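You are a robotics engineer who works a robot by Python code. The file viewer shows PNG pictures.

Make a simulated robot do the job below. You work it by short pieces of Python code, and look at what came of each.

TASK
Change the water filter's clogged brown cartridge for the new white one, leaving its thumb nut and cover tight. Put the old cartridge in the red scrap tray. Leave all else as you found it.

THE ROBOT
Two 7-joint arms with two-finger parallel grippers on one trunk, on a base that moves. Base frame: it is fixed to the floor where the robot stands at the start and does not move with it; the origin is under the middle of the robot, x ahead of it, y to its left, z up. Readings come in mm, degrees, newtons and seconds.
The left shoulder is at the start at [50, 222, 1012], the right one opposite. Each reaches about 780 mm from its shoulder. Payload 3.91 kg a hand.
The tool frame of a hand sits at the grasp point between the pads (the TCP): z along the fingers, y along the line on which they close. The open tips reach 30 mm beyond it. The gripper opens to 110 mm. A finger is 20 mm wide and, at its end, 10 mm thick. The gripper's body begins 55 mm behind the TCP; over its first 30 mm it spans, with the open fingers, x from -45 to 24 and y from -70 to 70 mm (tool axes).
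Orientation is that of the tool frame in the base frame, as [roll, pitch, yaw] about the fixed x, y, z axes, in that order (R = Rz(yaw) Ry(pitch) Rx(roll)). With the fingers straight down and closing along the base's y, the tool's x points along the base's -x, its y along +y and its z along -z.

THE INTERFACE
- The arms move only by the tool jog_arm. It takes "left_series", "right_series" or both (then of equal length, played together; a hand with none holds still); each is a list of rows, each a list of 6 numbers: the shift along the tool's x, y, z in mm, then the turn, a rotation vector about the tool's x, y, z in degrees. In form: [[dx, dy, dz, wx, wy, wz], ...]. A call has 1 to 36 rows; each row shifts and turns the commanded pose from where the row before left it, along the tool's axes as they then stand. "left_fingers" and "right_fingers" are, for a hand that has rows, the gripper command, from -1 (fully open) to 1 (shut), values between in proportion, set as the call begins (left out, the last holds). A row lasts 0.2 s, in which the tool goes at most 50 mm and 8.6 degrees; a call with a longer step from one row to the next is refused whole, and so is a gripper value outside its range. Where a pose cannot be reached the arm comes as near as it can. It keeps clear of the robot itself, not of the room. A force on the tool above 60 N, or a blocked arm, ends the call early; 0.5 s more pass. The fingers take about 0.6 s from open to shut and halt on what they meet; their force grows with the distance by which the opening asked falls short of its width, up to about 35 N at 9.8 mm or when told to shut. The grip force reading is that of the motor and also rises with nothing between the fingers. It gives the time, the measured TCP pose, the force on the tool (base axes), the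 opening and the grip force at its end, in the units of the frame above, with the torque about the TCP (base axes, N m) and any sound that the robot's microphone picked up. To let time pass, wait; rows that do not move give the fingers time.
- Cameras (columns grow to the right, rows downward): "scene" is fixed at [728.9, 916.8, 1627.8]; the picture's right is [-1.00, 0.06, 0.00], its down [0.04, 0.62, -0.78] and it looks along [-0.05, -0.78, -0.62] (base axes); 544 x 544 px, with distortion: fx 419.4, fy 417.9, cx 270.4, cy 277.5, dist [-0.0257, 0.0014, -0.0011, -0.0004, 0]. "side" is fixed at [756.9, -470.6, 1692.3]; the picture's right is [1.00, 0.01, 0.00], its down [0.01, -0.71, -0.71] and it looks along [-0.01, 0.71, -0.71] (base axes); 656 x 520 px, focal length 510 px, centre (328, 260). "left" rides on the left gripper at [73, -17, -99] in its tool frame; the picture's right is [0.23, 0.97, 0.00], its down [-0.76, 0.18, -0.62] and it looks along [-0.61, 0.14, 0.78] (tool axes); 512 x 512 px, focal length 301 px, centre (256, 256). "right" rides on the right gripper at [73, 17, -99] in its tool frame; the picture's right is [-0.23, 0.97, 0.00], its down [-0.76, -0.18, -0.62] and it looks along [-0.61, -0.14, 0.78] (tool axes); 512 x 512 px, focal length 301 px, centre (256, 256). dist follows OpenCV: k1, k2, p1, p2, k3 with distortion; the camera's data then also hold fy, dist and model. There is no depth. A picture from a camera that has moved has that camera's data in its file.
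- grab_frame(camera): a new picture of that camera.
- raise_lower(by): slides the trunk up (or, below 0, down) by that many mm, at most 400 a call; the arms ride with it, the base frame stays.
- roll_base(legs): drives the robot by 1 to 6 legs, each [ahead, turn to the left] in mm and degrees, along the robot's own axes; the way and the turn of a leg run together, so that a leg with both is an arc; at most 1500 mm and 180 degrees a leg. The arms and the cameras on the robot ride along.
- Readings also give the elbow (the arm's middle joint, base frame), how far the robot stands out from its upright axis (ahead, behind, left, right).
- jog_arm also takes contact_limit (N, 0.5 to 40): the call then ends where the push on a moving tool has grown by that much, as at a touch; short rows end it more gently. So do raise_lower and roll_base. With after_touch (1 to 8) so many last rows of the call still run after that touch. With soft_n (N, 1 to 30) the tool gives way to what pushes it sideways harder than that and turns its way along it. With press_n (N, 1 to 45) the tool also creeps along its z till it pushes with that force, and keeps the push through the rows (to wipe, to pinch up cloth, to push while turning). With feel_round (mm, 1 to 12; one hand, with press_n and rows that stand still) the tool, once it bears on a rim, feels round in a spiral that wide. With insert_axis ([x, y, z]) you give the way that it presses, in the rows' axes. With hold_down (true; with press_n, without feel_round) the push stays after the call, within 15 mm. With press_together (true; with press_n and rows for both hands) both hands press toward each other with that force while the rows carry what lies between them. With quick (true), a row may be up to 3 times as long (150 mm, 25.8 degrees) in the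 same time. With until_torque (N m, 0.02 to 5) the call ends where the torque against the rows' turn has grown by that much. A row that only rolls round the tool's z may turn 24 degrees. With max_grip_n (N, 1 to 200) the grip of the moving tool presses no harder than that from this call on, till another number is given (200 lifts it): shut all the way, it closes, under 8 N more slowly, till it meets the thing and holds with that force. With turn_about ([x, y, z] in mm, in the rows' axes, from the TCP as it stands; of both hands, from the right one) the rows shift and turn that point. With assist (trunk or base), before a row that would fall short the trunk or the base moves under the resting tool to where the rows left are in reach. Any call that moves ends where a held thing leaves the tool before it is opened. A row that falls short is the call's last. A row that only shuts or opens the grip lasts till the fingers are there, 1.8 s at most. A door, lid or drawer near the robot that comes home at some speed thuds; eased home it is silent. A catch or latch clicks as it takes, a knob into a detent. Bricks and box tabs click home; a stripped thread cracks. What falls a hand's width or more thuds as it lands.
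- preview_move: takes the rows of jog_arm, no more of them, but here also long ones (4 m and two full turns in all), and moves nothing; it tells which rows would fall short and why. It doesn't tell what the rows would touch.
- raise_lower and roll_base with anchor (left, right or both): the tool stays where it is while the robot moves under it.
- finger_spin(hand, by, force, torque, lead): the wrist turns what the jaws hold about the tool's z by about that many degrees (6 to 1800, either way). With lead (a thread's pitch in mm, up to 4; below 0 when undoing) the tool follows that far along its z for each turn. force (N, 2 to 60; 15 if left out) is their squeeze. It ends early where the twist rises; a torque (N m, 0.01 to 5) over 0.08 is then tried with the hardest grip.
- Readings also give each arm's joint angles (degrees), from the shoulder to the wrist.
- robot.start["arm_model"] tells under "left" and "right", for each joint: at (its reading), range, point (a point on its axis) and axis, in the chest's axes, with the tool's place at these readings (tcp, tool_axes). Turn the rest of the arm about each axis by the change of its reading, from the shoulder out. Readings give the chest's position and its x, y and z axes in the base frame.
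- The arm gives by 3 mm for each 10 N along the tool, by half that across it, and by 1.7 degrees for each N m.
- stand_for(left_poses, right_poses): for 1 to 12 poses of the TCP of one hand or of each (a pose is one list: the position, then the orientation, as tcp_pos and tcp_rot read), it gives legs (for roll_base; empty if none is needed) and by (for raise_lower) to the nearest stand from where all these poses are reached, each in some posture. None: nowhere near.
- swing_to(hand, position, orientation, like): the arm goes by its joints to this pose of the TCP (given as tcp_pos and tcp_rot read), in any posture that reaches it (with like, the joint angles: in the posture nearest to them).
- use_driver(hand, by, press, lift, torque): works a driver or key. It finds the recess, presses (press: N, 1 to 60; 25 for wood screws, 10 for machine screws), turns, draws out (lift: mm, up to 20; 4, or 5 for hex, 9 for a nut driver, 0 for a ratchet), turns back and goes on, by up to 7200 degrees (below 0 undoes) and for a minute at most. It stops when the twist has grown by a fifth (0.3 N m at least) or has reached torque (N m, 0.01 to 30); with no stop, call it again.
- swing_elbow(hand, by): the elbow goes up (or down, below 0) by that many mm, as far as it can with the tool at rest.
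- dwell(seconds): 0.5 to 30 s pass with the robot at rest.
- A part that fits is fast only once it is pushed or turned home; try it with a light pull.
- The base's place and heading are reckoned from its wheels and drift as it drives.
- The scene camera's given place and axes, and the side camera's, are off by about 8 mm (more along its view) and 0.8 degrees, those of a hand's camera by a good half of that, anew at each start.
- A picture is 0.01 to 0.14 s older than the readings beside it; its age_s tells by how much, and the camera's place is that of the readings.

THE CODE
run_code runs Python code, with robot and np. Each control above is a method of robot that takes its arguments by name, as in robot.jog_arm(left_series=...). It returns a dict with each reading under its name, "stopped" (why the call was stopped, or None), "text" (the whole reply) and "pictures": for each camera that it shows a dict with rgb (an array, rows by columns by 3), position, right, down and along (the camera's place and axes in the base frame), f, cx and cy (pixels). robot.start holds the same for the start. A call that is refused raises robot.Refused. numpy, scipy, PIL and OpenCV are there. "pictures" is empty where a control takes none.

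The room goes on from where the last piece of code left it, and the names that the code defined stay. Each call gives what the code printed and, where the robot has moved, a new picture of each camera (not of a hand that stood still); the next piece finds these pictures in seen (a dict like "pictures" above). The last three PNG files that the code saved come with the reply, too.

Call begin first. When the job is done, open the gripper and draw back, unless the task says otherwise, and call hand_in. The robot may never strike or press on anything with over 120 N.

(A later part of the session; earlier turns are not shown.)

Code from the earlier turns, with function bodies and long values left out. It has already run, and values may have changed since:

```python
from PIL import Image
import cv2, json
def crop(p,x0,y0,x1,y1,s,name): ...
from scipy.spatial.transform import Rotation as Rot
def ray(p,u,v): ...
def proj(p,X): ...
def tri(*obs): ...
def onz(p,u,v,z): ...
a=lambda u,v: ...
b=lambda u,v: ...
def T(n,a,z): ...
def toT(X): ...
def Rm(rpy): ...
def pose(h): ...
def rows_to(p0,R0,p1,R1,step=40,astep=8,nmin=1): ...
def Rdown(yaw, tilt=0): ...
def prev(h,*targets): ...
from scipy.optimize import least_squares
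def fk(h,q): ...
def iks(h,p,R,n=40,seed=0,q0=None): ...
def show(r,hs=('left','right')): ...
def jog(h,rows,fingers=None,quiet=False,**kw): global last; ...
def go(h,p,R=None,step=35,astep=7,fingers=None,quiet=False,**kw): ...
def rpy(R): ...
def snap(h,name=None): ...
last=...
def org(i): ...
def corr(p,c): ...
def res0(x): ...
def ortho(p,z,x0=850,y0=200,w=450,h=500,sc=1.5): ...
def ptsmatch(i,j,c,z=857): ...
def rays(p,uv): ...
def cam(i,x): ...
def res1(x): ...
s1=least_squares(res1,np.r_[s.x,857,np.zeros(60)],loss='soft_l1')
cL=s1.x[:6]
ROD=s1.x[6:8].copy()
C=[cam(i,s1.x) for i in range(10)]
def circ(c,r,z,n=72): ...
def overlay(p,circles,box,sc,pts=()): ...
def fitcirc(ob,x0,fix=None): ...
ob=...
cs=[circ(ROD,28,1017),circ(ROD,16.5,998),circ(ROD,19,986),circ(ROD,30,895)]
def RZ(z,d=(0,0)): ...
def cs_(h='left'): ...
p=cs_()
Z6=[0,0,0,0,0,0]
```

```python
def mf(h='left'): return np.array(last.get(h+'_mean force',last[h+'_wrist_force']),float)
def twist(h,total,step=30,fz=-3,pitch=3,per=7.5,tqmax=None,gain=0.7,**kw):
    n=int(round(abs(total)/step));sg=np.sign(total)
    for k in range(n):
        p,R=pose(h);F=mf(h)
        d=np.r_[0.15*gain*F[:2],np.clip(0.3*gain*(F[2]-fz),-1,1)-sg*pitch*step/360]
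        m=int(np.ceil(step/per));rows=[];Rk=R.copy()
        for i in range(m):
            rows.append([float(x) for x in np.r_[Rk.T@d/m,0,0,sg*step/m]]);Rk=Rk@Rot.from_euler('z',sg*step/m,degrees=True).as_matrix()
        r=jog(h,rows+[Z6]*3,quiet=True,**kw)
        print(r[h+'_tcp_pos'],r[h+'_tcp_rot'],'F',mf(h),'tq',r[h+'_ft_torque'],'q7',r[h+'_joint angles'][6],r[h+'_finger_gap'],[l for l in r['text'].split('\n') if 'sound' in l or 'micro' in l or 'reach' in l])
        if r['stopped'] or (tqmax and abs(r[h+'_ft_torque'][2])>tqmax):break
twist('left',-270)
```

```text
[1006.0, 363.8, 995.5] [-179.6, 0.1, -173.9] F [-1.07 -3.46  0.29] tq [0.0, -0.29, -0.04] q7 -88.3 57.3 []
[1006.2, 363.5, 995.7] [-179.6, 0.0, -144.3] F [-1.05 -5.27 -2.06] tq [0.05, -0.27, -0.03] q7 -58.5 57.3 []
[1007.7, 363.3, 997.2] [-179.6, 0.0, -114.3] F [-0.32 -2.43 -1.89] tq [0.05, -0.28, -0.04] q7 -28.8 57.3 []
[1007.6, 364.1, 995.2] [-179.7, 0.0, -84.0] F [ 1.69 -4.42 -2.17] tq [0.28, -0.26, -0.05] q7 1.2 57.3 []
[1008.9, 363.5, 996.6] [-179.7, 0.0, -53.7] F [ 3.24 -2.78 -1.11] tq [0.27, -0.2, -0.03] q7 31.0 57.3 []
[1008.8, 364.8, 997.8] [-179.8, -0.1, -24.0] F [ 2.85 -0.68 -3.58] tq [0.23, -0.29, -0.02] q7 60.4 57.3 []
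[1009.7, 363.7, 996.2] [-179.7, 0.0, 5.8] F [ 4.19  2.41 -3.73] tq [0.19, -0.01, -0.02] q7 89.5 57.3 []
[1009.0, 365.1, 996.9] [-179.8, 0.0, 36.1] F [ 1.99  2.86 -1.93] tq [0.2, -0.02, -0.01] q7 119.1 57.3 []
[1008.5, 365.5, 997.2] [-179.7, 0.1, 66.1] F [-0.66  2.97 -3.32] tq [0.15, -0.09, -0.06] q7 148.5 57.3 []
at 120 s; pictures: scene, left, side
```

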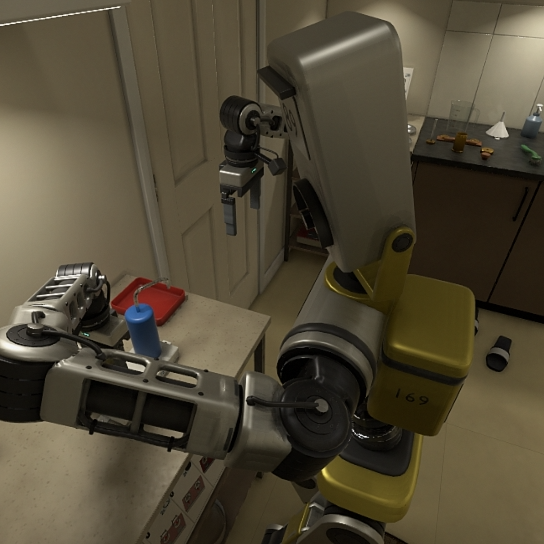

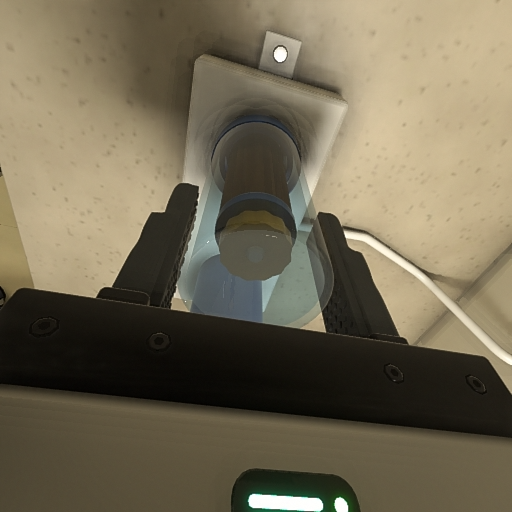

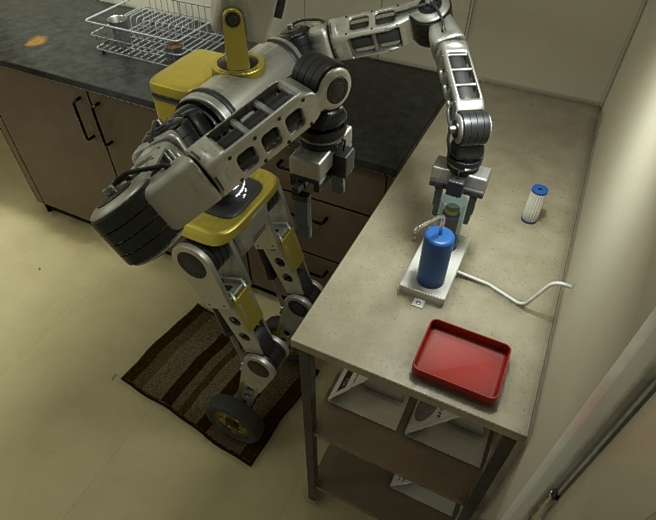

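```python
jog('left',[[0,0,-0.5,0,0,0]]*2+[Z6]*3)
jog('left',[[0,0,0.5,0,0,0]]*3+[Z6]*3)
print(last['chest position'])
```

```text
t=121.0 stopped=None
 left pos [1008.5, 365.5, 997.2] T[197.71 350.94 997.2 ] rot [-179.7, 0.1, 66.2] F [-1.5, 2.8, -4.1] tq [0.16, -0.06, -0.02] gap 57.3 gf 34.8 q [108.4, 21.8, -119.4, 87.4, -70.4, 69.6, 148.5]
 left_mean force: [-0.03, 3.21, -3.65] | right_mean force: [-0.24, -0.08, -0.15] | left joints allow a turn about the tool's z of: [320.0, -30.0] | stops so far: 2
t=122.3 stopped=None
 left pos [1008.5, 365.5, 997.2] T[197.71 350.94 997.2 ] rot [-179.7, 0.1, 66.2] F [0.1, 2.6, -2.0] tq [0.19, -0.04, 0.01] gap 57.3 gf 34.8 q [108.4, 21.8, -119.4, 87.4, -70.5, 69.6, 148.5]
 left_mean force: [-0.01, 2.92, -2.03] | right_mean force: [0.11, 0.3, 0.17] | left joints allow a turn about the tool's z of: [320.0, -30.0] | stops so far: 2
[529.4, 481.3, 1202.1]
at 122 s; pictures: scene, side
```

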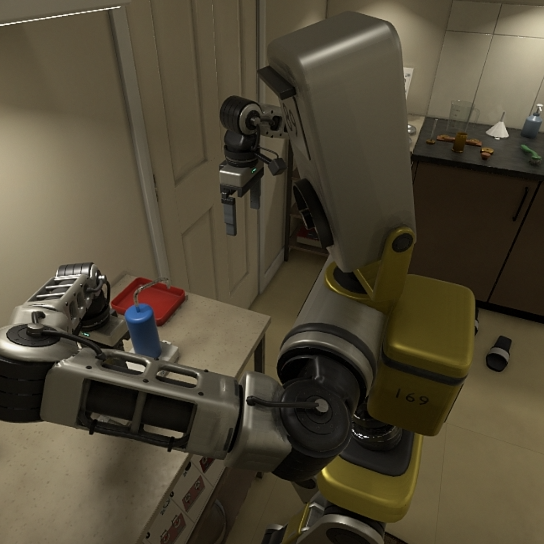

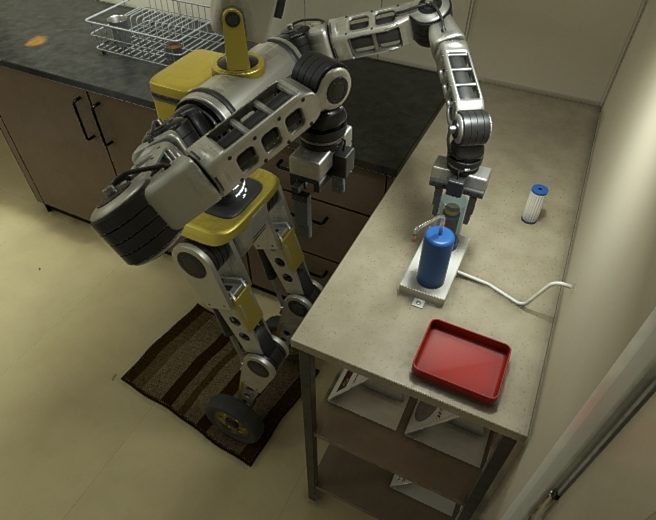

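```python
def gap(w): return float(np.clip(1-2*w/110,-1,1))
def spin(h,deg,per=15,**kw):
    n=int(np.ceil(abs(deg)/per)); return jog(h,[[0,0,0,0,0,deg/n]]*n,**kw)
jog('left',[Z6]*4,fingers=gap(80),quiet=True)
spin('left',290)
go('left',RZ(997,(0.8,-0.5)),Rdown(-44))
p=cs_()
Image.fromarray(overlay(p,[circ(ROD,28.5,1018.5),circ(ROD,16,998)],(100,100,420,420),3,[p['tcp']])).save('a.png')
jog('left',[Z6]*6,fingers=1)
```

```text
t=128.0 stopped=None
 left pos [1008.2, 364.6, 999.2] T[197.82 349.99 999.2 ] rot [-179.5, -0.3, 135.6] F [0.8, -0.4, -0.4] tq [0.0, 0.04, 0.01] gap 80.1 gf 0.0 q [95.5, 25.7, -101.8, 86.9, -84.0, 80.7, -139.3]
 left joints allow a turn about the tool's z of: [30.0, -320.0] | stops so far: 2
t=128.4 stopped=None
 left pos [1007.6, 364.0, 996.3] T[197.53 349.2  996.3 ] rot [-180.0, 0.3, 136.1] F [0.4, 0.0, 0.4] tq [0.02, 0.02, -0.04] gap 80.1 gf 0.2 q [95.4, 25.7, -102.1, 87.4, -84.7, 80.4, -138.3]
 left joints allow a turn about the tool's z of: [30.0, -310.0] | stops so far: 2
t=130.0 stopped=None
 left pos [1007.7, 364.1, 996.2] T[197.58 349.33 996.2 ] rot [-180.0, 0.3, 136.1] F [0.5, -0.3, 0.1] tq [0.01, 0.0, 0.0] gap 57.4 gf 34.9 q [95.4, 25.7, -102.1, 87.4, -84.7, 80.4, -138.3]
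 left_mean force: [0.1, -0.34, 0.09] | right_mean force: [-0.12, 0.04, -0.03] | left joints allow a turn about the tool's z of: [30.0, -310.0] | stops so far: 2
at 130 s; pictures: scene, left, side, a.png
```

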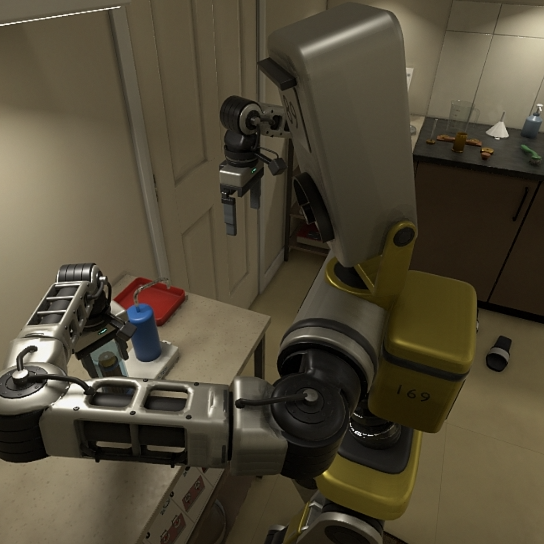

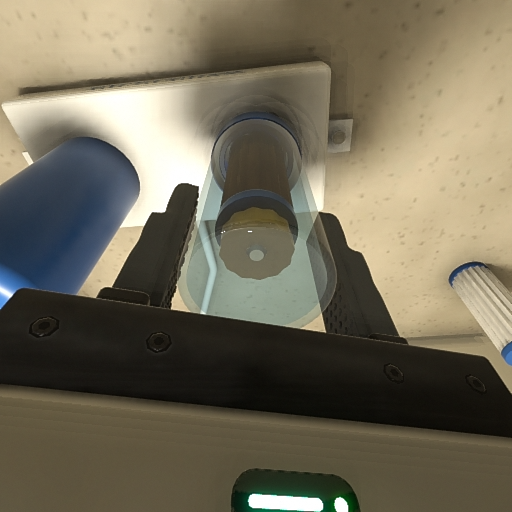

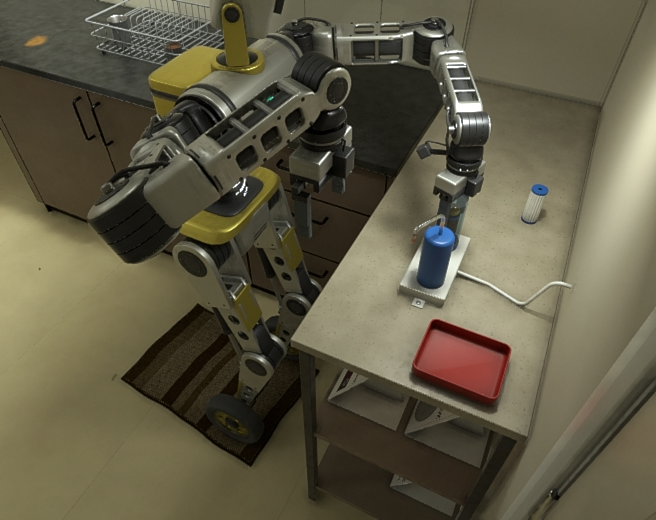

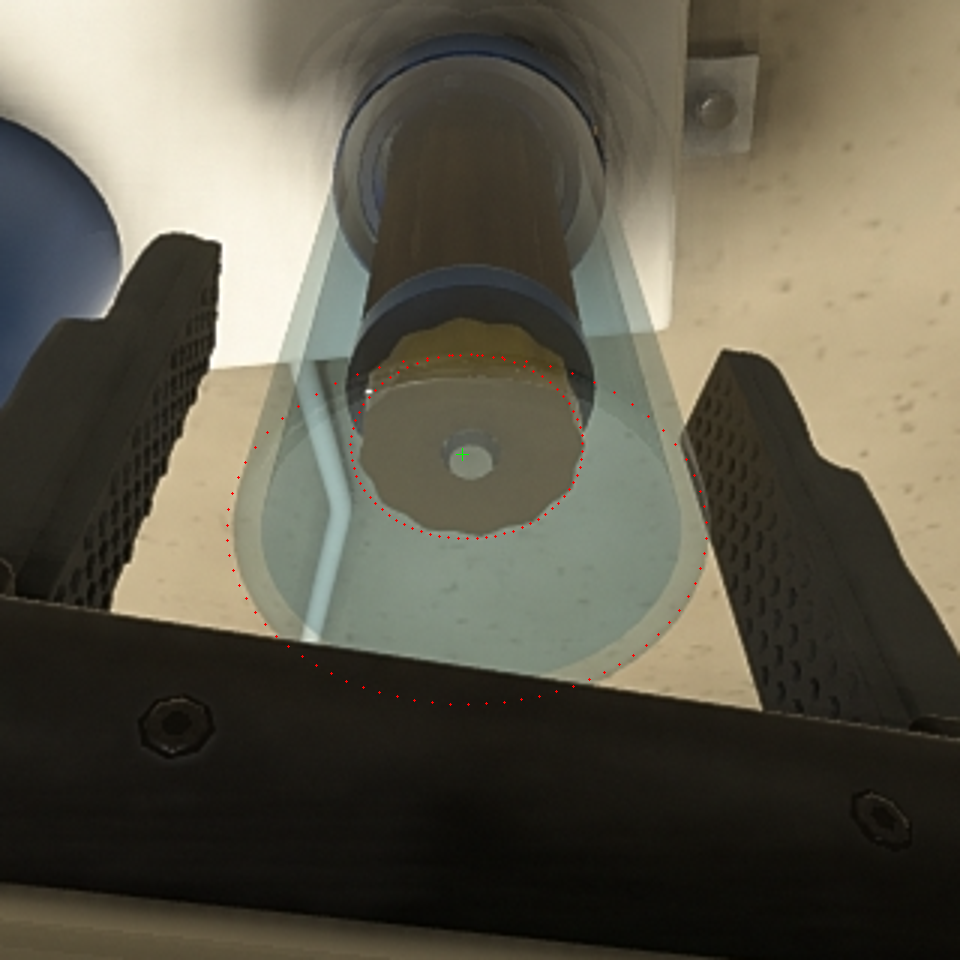

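```python
twist('left',-180,fz=-4)
```

```text
[1007.8, 364.3, 996.5] [-179.9, 0.2, 166.1] F [-0.43  0.06 -0.88] tq [-0.06, -0.02, 0.03] q7 -108.2 57.4 []
[1008.3, 364.7, 997.6] [-179.9, 0.2, -163.9] F [ 1.55 -0.18 -6.29] tq [-0.02, -0.06, 0.0] q7 -78.0 57.4 []
[1008.1, 364.9, 997.9] [-179.9, 0.3, -133.4] F [ 1.98  2.72 -3.29] tq [-0.05, -0.01, -0.03] q7 -47.7 57.4 []
[1007.9, 365.0, 998.1] [-179.9, 0.2, -103.4] F [-0.41  2.22 -3.44] tq [0.29, -0.07, -0.03] q7 -17.8 57.4 []
[1006.9, 365.0, 998.8] [-179.8, 0.1, -73.5] F [ 0.35  1.2  -3.06] tq [0.32, 0.23, 0.04] q7 12.2 57.4 []
[1006.8, 364.9, 999.0] [-179.9, 0.2, -43.7] F [-2.52  0.31 -3.95] tq [0.02, 0.28, -0.01] q7 41.5 57.4 []
at 140 s; pictures: scene, left, side
```

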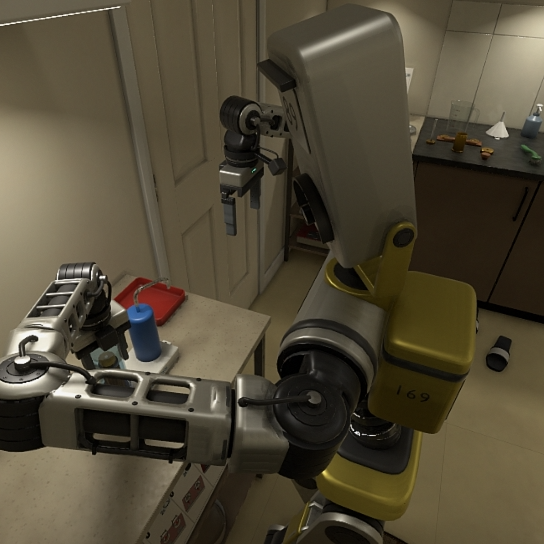

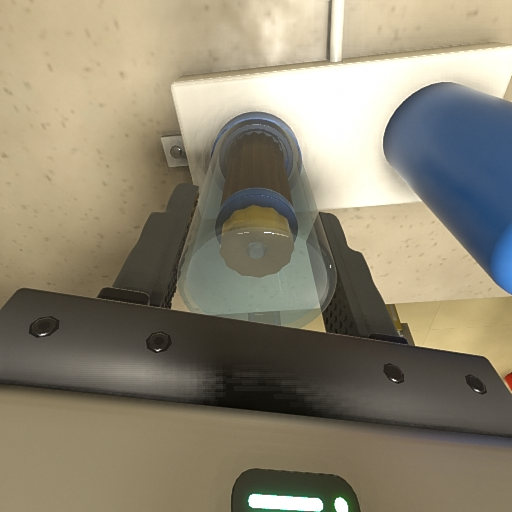

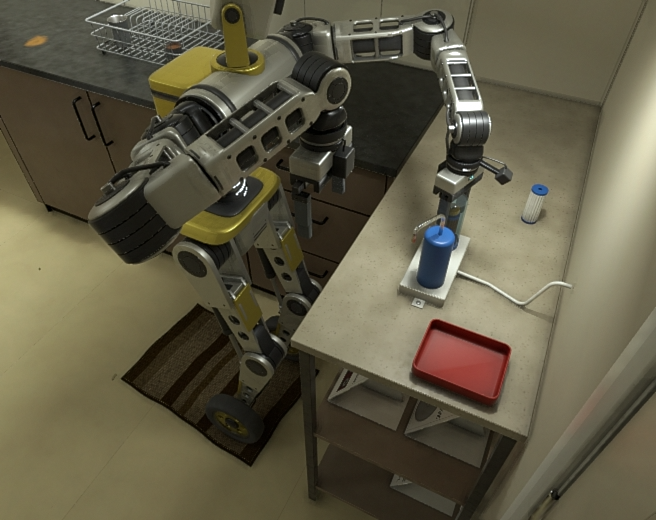

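```python
twist('left',-90,fz=-4)
```

```text
[1006.6, 364.7, 999.3] [-179.8, 0.1, -13.5] F [-0.74 -0.99 -6.23] tq [-0.03, 0.23, 0.01] q7 71.6 57.4 []
[1007.1, 364.9, 998.8] [-180.0, 0.3, 16.3] F [-2.1  -2.82 -6.08] tq [0.04, 0.28, -0.04] q7 101.3 57.4 []
[1007.2, 364.7, 999.1] [180.0, 0.1, 46.2] F [ 0.26 -3.17 -6.16] tq [0.02, 0.3, -0.04] q7 130.9 57.4 []
at 144 s; pictures: scene, left, side
```

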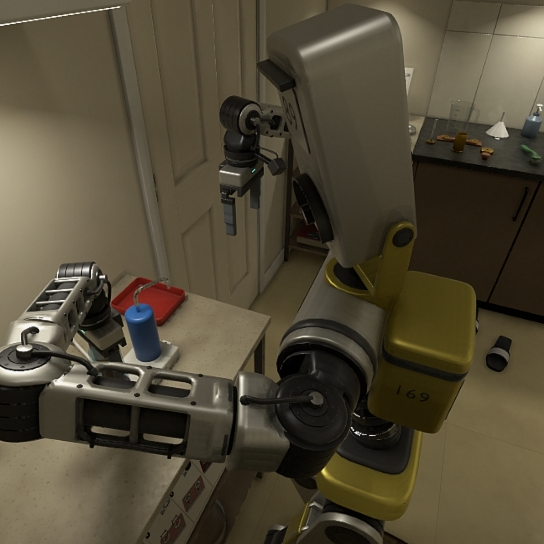

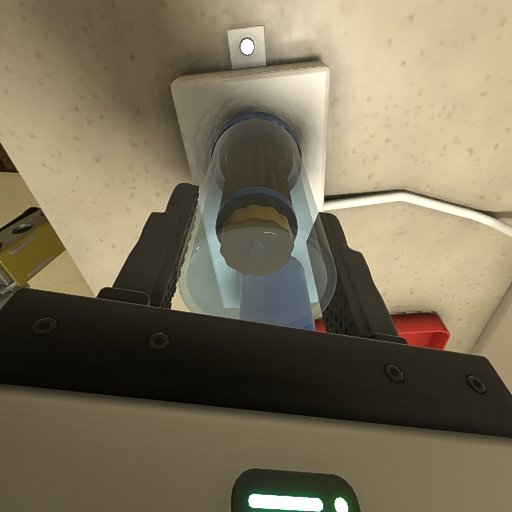

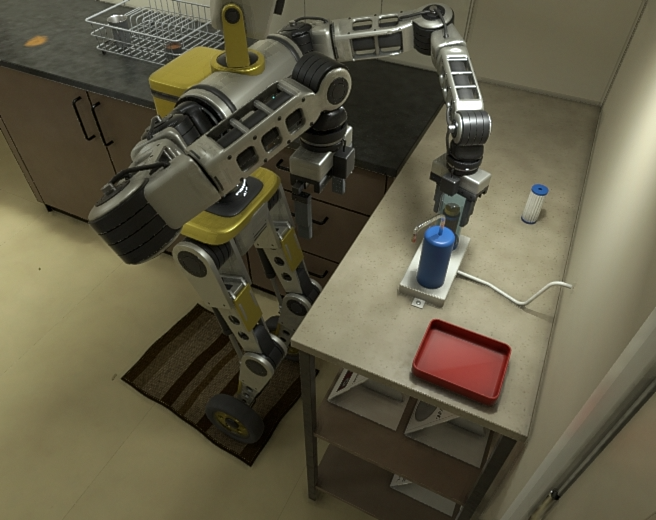

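```python
ROD=np.array([1007.2,364.8])
jog('left',[[0,0,0.5,0,0,0]]*3,quiet=True)
jog('left',[Z6]*4,fingers=gap(80),quiet=True)
spin('left',270,quiet=True)
go('left',RZ(999),Rdown(-44))
jog('left',[Z6]*6,fingers=1)
twist('left',-180,fz=-4)
```

```text
t=151.0 stopped=None
 left pos [1009.0, 364.9, 998.6] T[198.42 350.6  998.6 ] rot [179.9, 0.2, 136.4] F [-1.0, -0.4, 1.0] tq [-0.02, -0.01, -0.02] gap 80.3 gf 0.1 q [94.8, 25.9, -100.6, 87.4, -85.5, 81.7, -138.0]
 left joints allow a turn about the tool's z of: [30.0, -310.0] | stops so far: 2
t=152.6 stopped=None
 left pos [1006.9, 364.2, 999.1] T[196.81 349.08 999.1 ] rot [-180.0, 0.2, 136.2] F [-0.3, -1.0, 1.2] tq [0.02, 0.01, -0.03] gap 57.1 gf 35.0 q [94.7, 25.9, -100.6, 87.4, -85.4, 81.7, -138.2]
 left_mean force: [-0.23, -0.47, -0.1] | right_mean force: [-0.11, 0.07, -0.06] | left joints allow a turn about the tool's z of: [30.0, -310.0] | stops so far: 2
[1007.0, 364.5, 999.4] [179.9, 0.1, 166.0] F [-0.28  0.16 -1.69] tq [0.0, -0.02, 0.02] q7 -108.4 57.1 []
[1008.4, 365.4, 1000.1] [-180.0, 0.0, -163.9] F [-0.86  0.39 -2.21] tq [-0.04, 0.0, 0.03] q7 -78.3 57.1 []
[1008.2, 365.7, 1000.4] [180.0, 0.1, -133.7] F [-1.1   0.02 -4.49] tq [0.0, -0.04, 0.03] q7 -48.1 57.1 []
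[1008.0, 365.8, 1000.6] [-180.0, 0.1, -103.9] F [-1.45  0.14 -4.71] tq [-0.03, -0.03, 0.05] q7 -18.2 57.1 []
[1007.4, 365.7, 1001.4] [180.0, 0.1, -73.8] F [-3.55  0.88 -1.91] tq [-0.02, -0.03, -0.07] q7 11.6 57.1 []
[1007.1, 365.6, 1001.6] [180.0, 0.1, -43.7] F [-3.42  0.27 -4.19] tq [0.0, -0.06, -0.07] q7 41.9 57.1 []
at 162 s; pictures: scene, left, side
```

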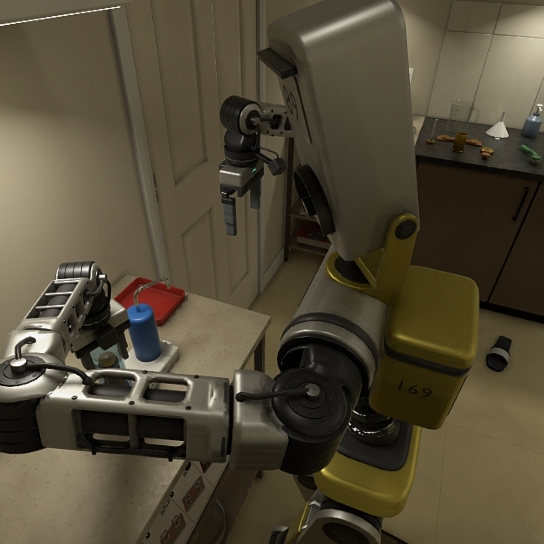

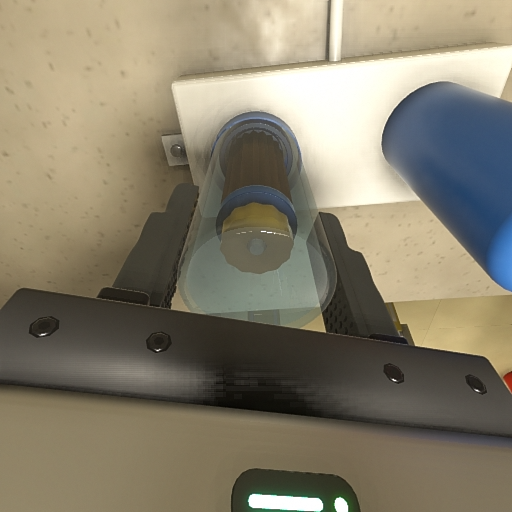

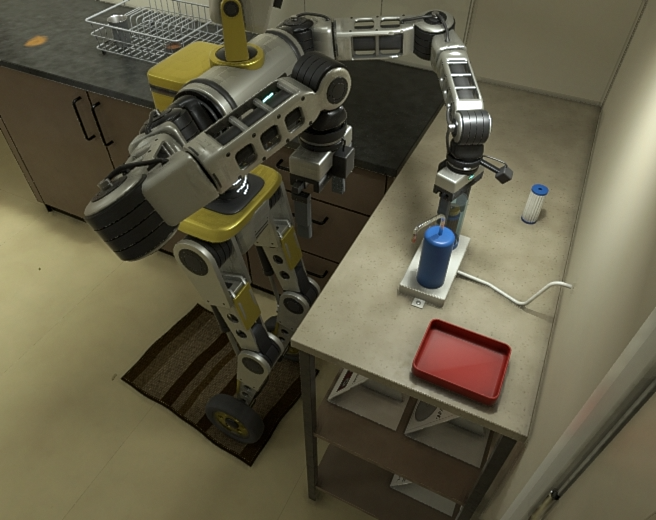

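```python
twist('left',-90,fz=-5)
print(last['chest position'],last['trunk travel left (down, up)'])
```

```text
[1006.9, 365.3, 1001.9] [179.9, 0.1, -13.9] F [-1.67  0.04 -4.54] tq [-0.01, -0.01, 0.02] q7 71.6 57.1 []
[1006.5, 363.3, 1001.5] [180.0, 0.0, 16.1] F [-1.52 -0.04 -5.47] tq [-0.03, 0.03, 0.04] q7 101.5 57.1 []
[1006.7, 363.0, 1001.8] [-180.0, 0.1, 46.0] F [-1.27 -2.15 -6.21] tq [0.0, -0.03, -0.02] q7 131.2 57.1 []
[531.1, 480.7, 1217.9] [-462.0, 21.0]
at 166 s; pictures: scene, left, side
```

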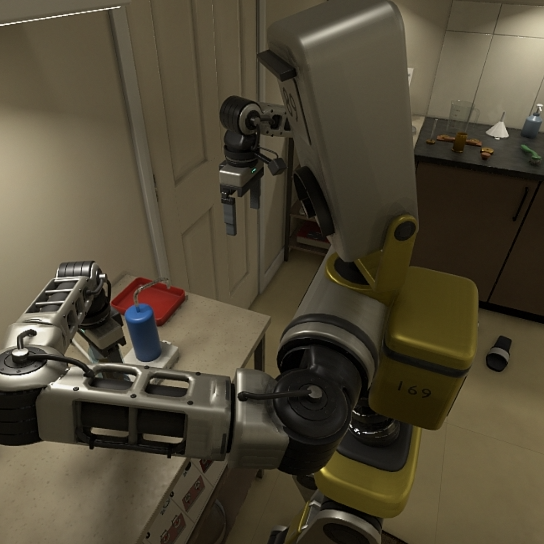

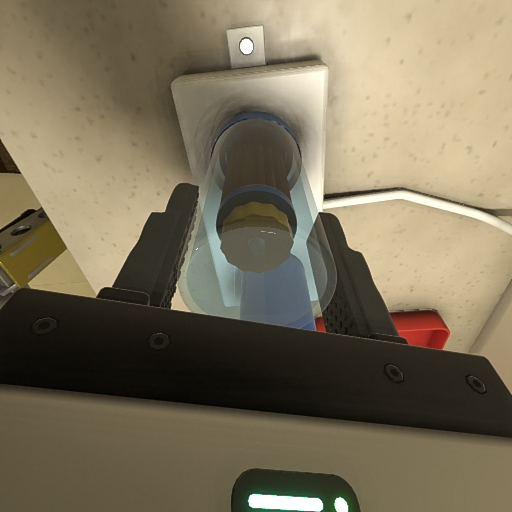

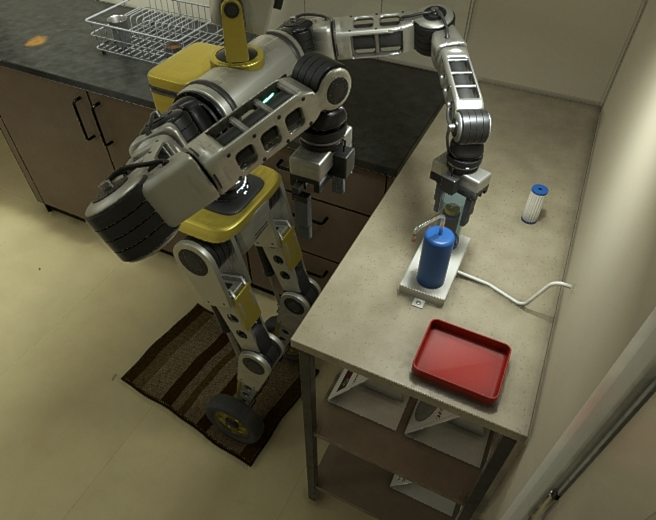

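```python
jog('left',[[0,0,0.5,0,0,0]]*3,quiet=True)
jog('left',[Z6]*4,fingers=gap(80),quiet=True)
spin('left',270,quiet=True)
go('left',RZ(1001.5),Rdown(-44),quiet=True)
jog('left',[Z6]*6,fingers=1)
z0=pose('left')[0][2]
for k in range(9):
    twist('left',-30,fz=-5)
    if pose('left')[0][2]>z0+2+0.25*(k+1)+1.5: print('free?');break
```

```text
t=174.6 stopped=None
 left pos [1007.6, 364.4, 1001.0] T[ 197.36  349.56 1001.  ] rot [180.0, -0.3, 136.0] F [-0.6, 0.0, 0.9] tq [-0.01, -0.02, 0.03] gap 57.3 gf 35.1 q [93.4, 25.8, -100.4, 87.2, -86.3, 81.5, -138.3]
 left_mean force: [-0.44, -0.44, -0.11] | right_mean force: [0.14, 0.1, 0.31] | left joints allow a turn about the tool's z of: [30.0, -310.0] | stops so far: 2
[1007.5, 364.3, 1001.3] [-180.0, -0.3, 166.0] F [-0.26 -2.84 -2.26] tq [0.03, -0.02, -0.03] q7 -108.3 57.3 []
[1008.1, 365.4, 1002.5] [180.0, -0.3, -163.8] F [-1.1  -2.41 -5.27] tq [-0.28, -0.03, -0.05] q7 -78.1 57.3 []
[1008.2, 365.2, 1002.8] [-180.0, -0.4, -133.9] F [-2.18 -0.42 -6.1 ] tq [-0.29, -0.02, 0.02] q7 -48.2 57.3 []
[1008.4, 365.1, 1003.0] [-180.0, -0.3, -103.8] F [-2.76  0.83 -3.71] tq [-0.36, -0.3, -0.07] q7 -18.2 57.3 []
[1007.9, 364.1, 1002.7] [180.0, -0.2, -73.7] F [ 0.87  0.25 -3.64] tq [-0.25, -0.28, 0.04] q7 12.2 57.3 []
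[1008.1, 364.2, 1002.9] [-179.9, -0.2, -43.9] F [ 1.21  0.7  -5.36] tq [-0.32, -0.3, -0.02] q7 42.2 57.3 []
[1008.2, 364.3, 1003.2] [-180.0, -0.3, -13.9] F [ 0.74  1.76 -5.34] tq [-0.31, -0.34, 0.01] q7 72.1 57.3 []
[1006.5, 364.6, 1006.6] [180.0, 0.2, 16.0] F [-0.08 -0.43  0.31] tq [-0.05, -0.01, 0.02] q7 101.4 57.3 []
free?
at 187 s; pictures: scene, left, side
```

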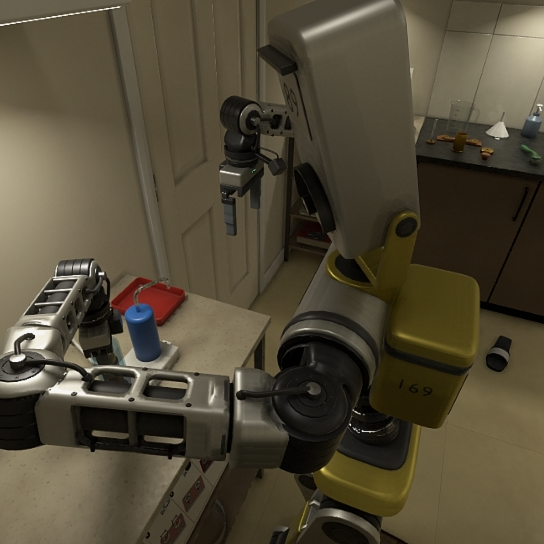

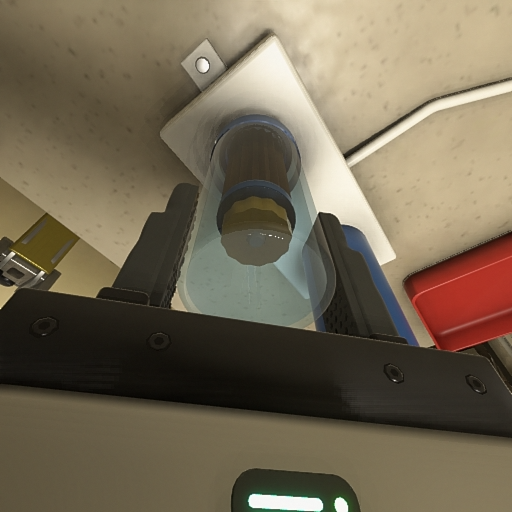

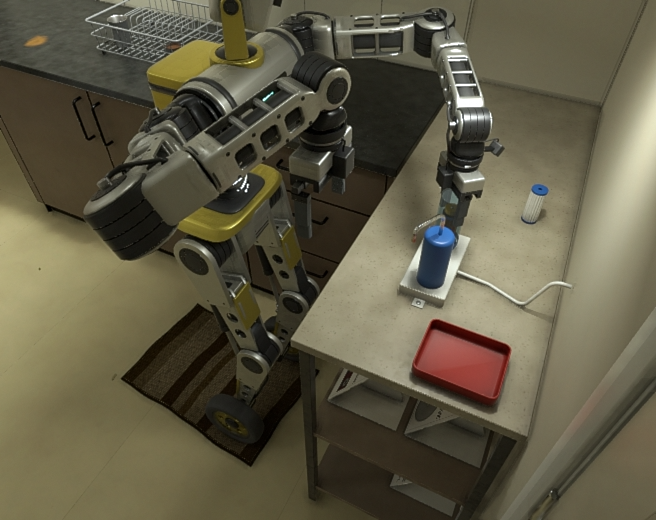

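```python
go('left',RZ(1030),step=6,contact_limit=5)
if not last['stopped']: go('left',RZ(1140),step=10,contact_limit=5)
p=cs_()
Image.fromarray(overlay(p,[circ(ROD,16,998)],(100,60,420,380),3,[p['tcp']])).save('a.png')
```

```text
t=188.5 stopped=None
 left pos [1007.7, 364.5, 1027.7] T[ 197.41  349.69 1027.7 ] rot [-179.9, 0.2, 16.2] F [0.1, -0.5, -1.9] tq [-0.02, 0.01, -0.03] gap 57.3 gf 34.8 q [99.3, 25.4, -104.0, 87.4, -80.8, 80.5, 101.0]
 left joints allow a turn about the tool's z of: [270.0, -70.0] | stops so far: 2
t=193.4 stopped=None
 left pos [1007.0, 365.9, 1140.0] T[ 196.18  350.67 1140.  ] rot [-179.9, 0.3, 16.2] F [-0.3, -0.2, -0.1] tq [-0.02, -0.01, 0.0] gap 57.3 gf 35.0 q [109.1, 25.0, -97.5, 83.9, -72.6, 92.7, 99.0]
 left joints allow a turn about the tool's z of: [270.0, -90.0] | stops so far: 2
at 193 s; pictures: scene, left, side, a.png
```

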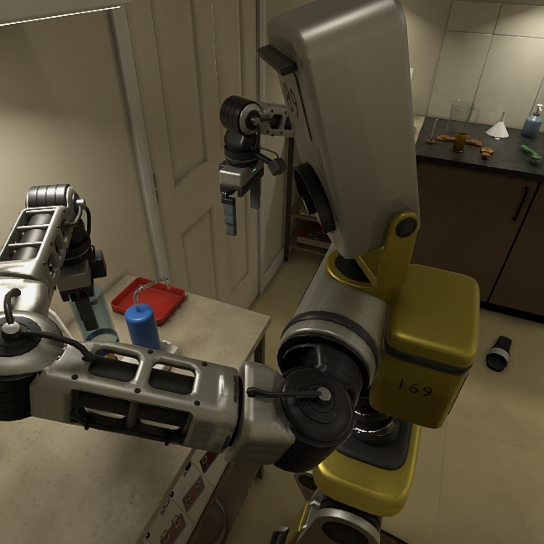

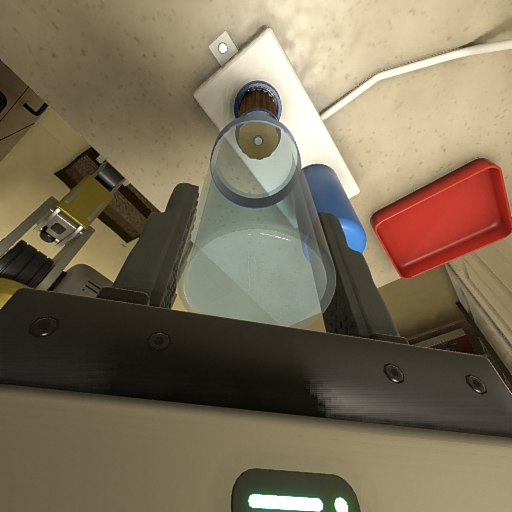

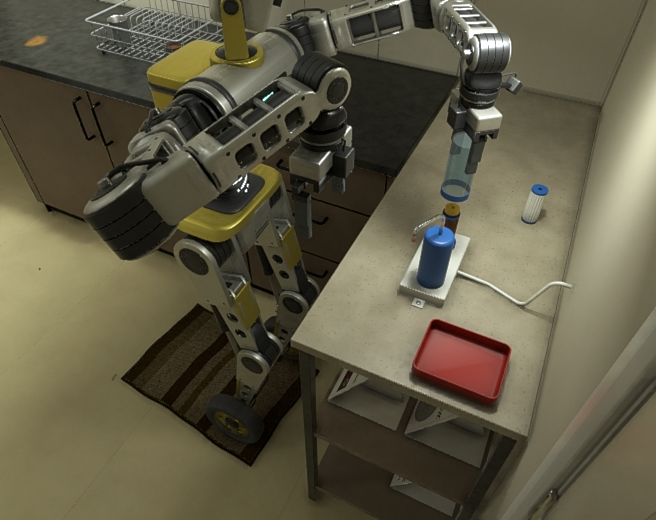

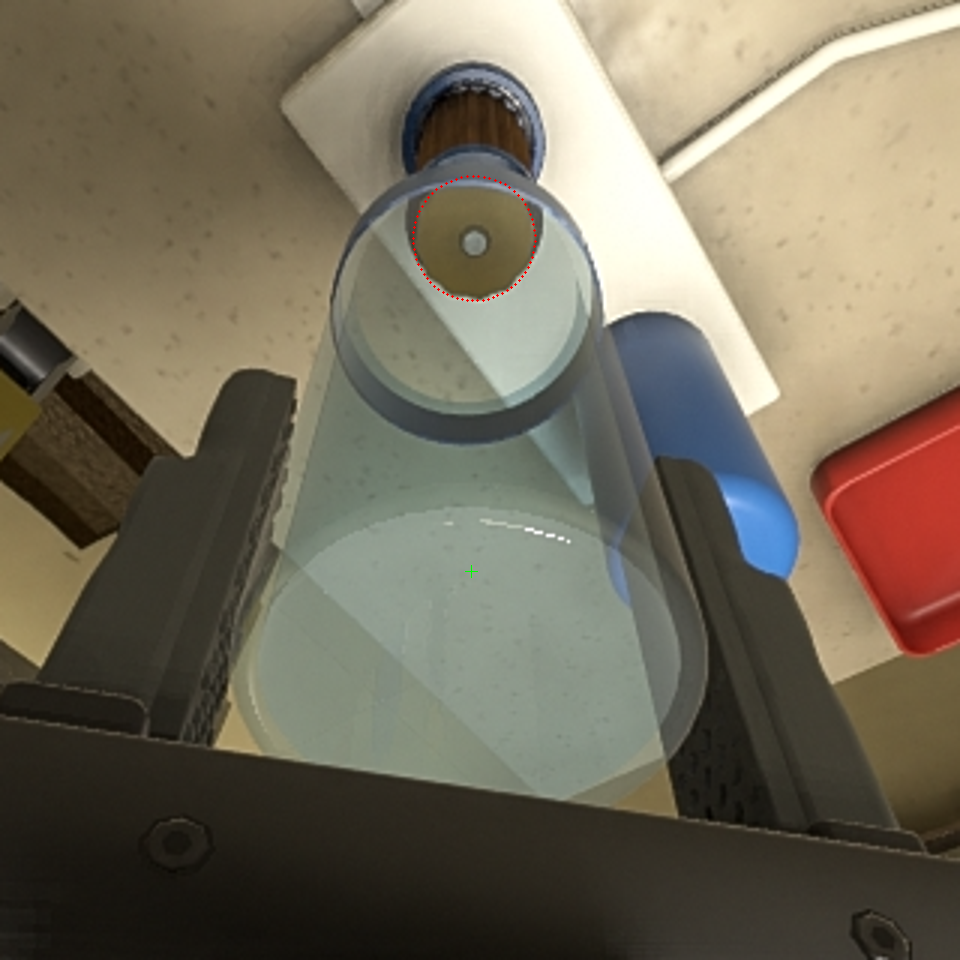

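```python
cover_ref=p
COV=T(130,660,0)[:2]
print(prev('left',(np.r_[COV,1140],Rdown(120)),(np.r_[COV,960],Rdown(120))))
go('left',np.r_[COV,1140],Rdown(120),step=25,quiet=True)
go('left',np.r_[COV,985],Rdown(120),step=20)
go('left',np.r_[COV,945],Rdown(120),step=2,contact_limit=3)
```

```text
every row is in reach
t=198.7 stopped=None
 left pos [1078.9, 674.9, 985.4] T[130.76 661.1  985.4 ] rot [-179.6, 0.0, -60.3] F [0.1, 0.8, -1.8] tq [0.0, 0.01, 0.02] gap 57.3 gf 34.7 q [90.7, 74.7, -99.0, 99.0, -91.5, 81.8, -11.0]
 left joints allow a turn about the tool's z of: [160.0, -180.0] | stops so far: 2
t=201.6 stopped=stopped in row 12 (left hand): the force on the tool changed by as much as was asked; the commanded pose now lies on the row's line, as far along as the tool got
 left pos [1079.1, 673.4, 964.8] T[131.57 659.83 964.8 ] rot [-179.9, -0.3, -60.3] F [-0.9, 0.5, 0.4] tq [0.01, 0.0, 0.0] gap 57.3 gf 34.9 q [88.3, 74.4, -99.6, 98.3, -92.1, 78.7, -11.3]
 left joints allow a turn about the tool's z of: [160.0, -180.0] | stops so far: 2 | stopped in row 12 (left hand): the force on the tool changed by as much as was asked; the commanded pose now lies on the row's line, as far along as the tool got
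at 202 s; pictures: scene, left, side
```

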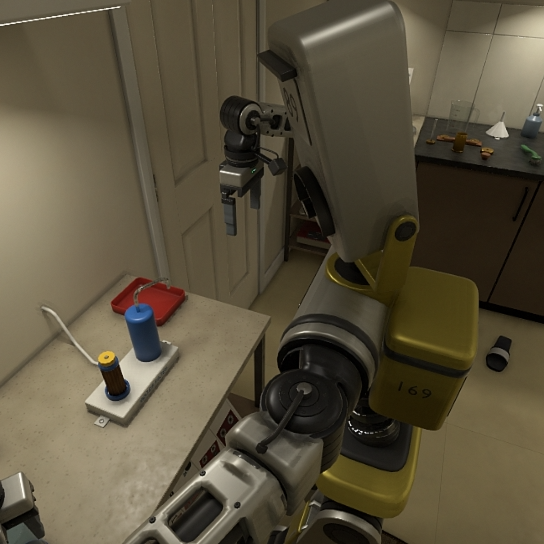

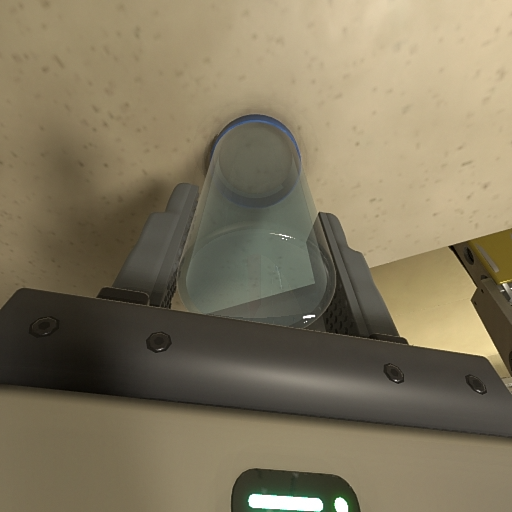

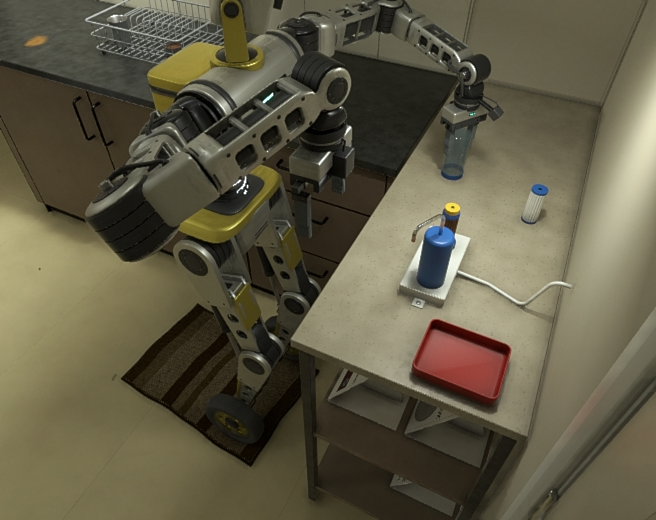

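```python
jog('left',[[0,0,0.6,0,0,0]]+[Z6]*3)
if mf()[2]>0.3:
    cover_pose=pose('left')
    jog('left',[Z6]*4,fingers=gap(75),quiet=True)
    jog('left',[Z6]*3,fingers=-1,quiet=True)
    go('left',np.r_[cover_pose[0][:2],1080],step=15)
```

```text
t=202.5 stopped=None
 left pos [1079.1, 673.4, 964.8] T[131.57 659.83 964.8 ] rot [-179.9, -0.3, -60.3] F [0.8, -0.5, 0.1] tq [0.02, 0.01, -0.01] gap 57.3 gf 35.7 q [88.3, 74.3, -99.6, 98.3, -92.1, 78.7, -11.3]
 left_mean force: [-0.15, 0.39, -0.11] | right_mean force: [0.03, -0.2, 0.06] | left joints allow a turn about the tool's z of: [160.0, -180.0] | stops so far: 2
at 203 s; pictures: scene, side
```

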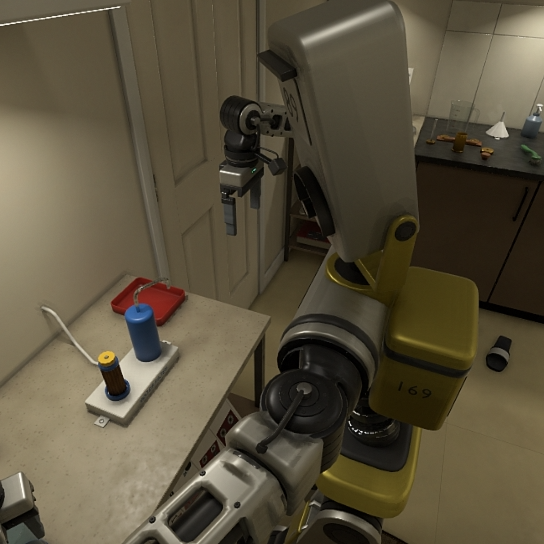

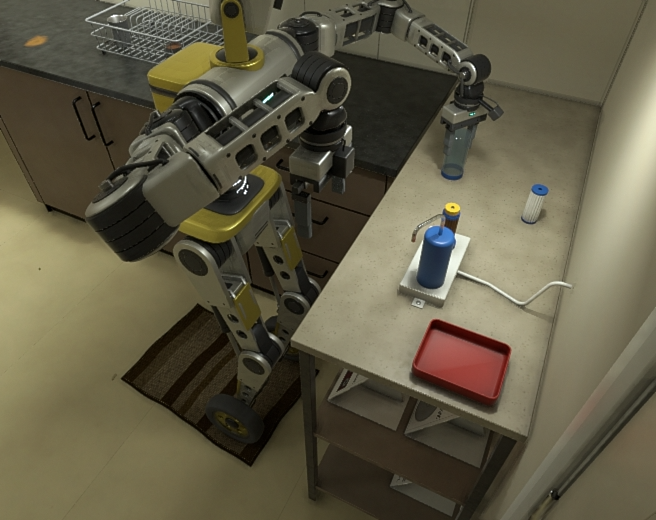

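```python
jog('left',[[0,0,1.0,0,0,0]]+[Z6]*3)
if mf()[2]>0.5:
    cover_pose=pose('left')
    jog('left',[Z6]*4,fingers=gap(75),quiet=True)
    jog('left',[Z6]*3,fingers=-1,quiet=True)
    go('left',np.r_[cover_pose[0][:2],1080],step=15)
```

```text
t=203.4 stopped=None
 left pos [1079.1, 672.9, 964.9] T[131.78 659.37 964.9 ] rot [-179.8, -0.2, -60.3] F [-0.5, 1.6, 3.0] tq [0.07, 0.02, -0.02] gap 57.3 gf 35.2 q [88.3, 74.2, -99.6, 98.2, -92.2, 78.8, -11.1]
 left_mean force: [-0.01, 2.19, 2.46] | right_mean force: [-0.3, -0.07, -0.2] | left joints allow a turn about the tool's z of: [160.0, -180.0] | stops so far: 2
t=207.7 stopped=None
 left pos [1078.4, 674.9, 1079.2] T[ 130.3   660.89 1079.2 ] rot [179.9, -0.1, -60.3] F [0.2, -0.5, 0.2] tq [0.01, 0.01, 0.04] gap 109.9 gf 0.1 q [98.4, 74.6, -90.4, 98.3, -86.6, 97.2, -11.4]
 left joints allow a turn about the tool's z of: [160.0, -180.0] | stops so far: 2
at 208 s; pictures: scene, left, side
```

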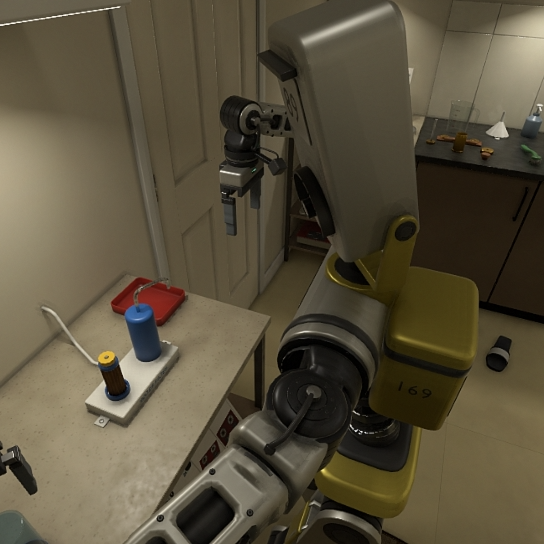

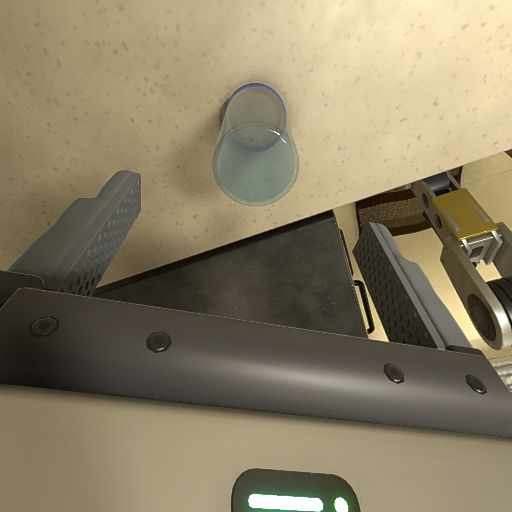

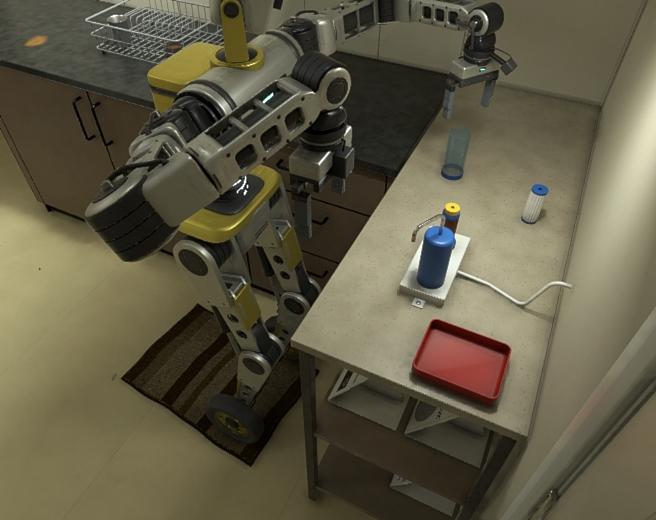

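```python
go('left',RZ(1090),Rdown(-25),step=25,quiet=True)
go('left',T(130,350,1030),Rdown(-25,25),step=20,quiet=True)
last=robot.dwell(seconds=0.5);p1=cs_()
go('left',RZ(1070),Rdown(-44),step=20,fingers=gap(8),quiet=True)
go('left',RZ(1040),Rdown(-44),step=10,quiet=True)
go('left',RZ(1018),Rdown(-44),step=1,contact_limit=2.5)
jog('left',[[0,0,0.5,0,0,0]]+[Z6]*3)
u,v=proj(p1,RZ(990)).astype(int)
Image.fromarray(overlay(p1,[circ(ROD,16,998,30),circ(ROD,19,986,30)],(u-70,v-90,u+70,v+50),7)).save('a.png')
```

```text
t=220.6 stopped=stopped in row 16 (left hand): the force on the tool changed by as much as was asked; the commanded pose now lies on the row's line, as far along as the tool got
 left pos [1006.5, 365.0, 1026.3] T[ 196.11  349.64 1026.3 ] rot [179.9, -0.1, 136.1] F [-0.3, -0.3, -0.1] tq [-0.02, 0.06, 0.01] gap 8.9 gf 0.1 q [92.1, 26.6, -92.2, 87.7, -88.1, 89.0, -138.0]
 left joints allow a turn about the tool's z of: [30.0, -310.0] | stops so far: 2 | stopped in row 16 (left hand): the force on the tool changed by as much as was asked; the commanded pose now lies on the row's line, as far along as the tool got
t=221.5 stopped=None
 left pos [1006.4, 365.0, 1026.3] T[ 196.02  349.6  1026.3 ] rot [179.9, -0.1, 136.1] F [0.5, 0.4, 2.2] tq [-0.01, 0.01, -0.02] gap 8.9 gf 0.0 q [92.1, 26.6, -92.2, 87.7, -88.1, 88.9, -138.0]
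 left_mean force: [0.12, 0.36, 2.22] | right_mean force: [-0.09, 0.24, -0.13] | left joints allow a turn about the tool's z of: [30.0, -310.0] | stops so far: 2
at 222 s; pictures: scene, left, side, a.png
```

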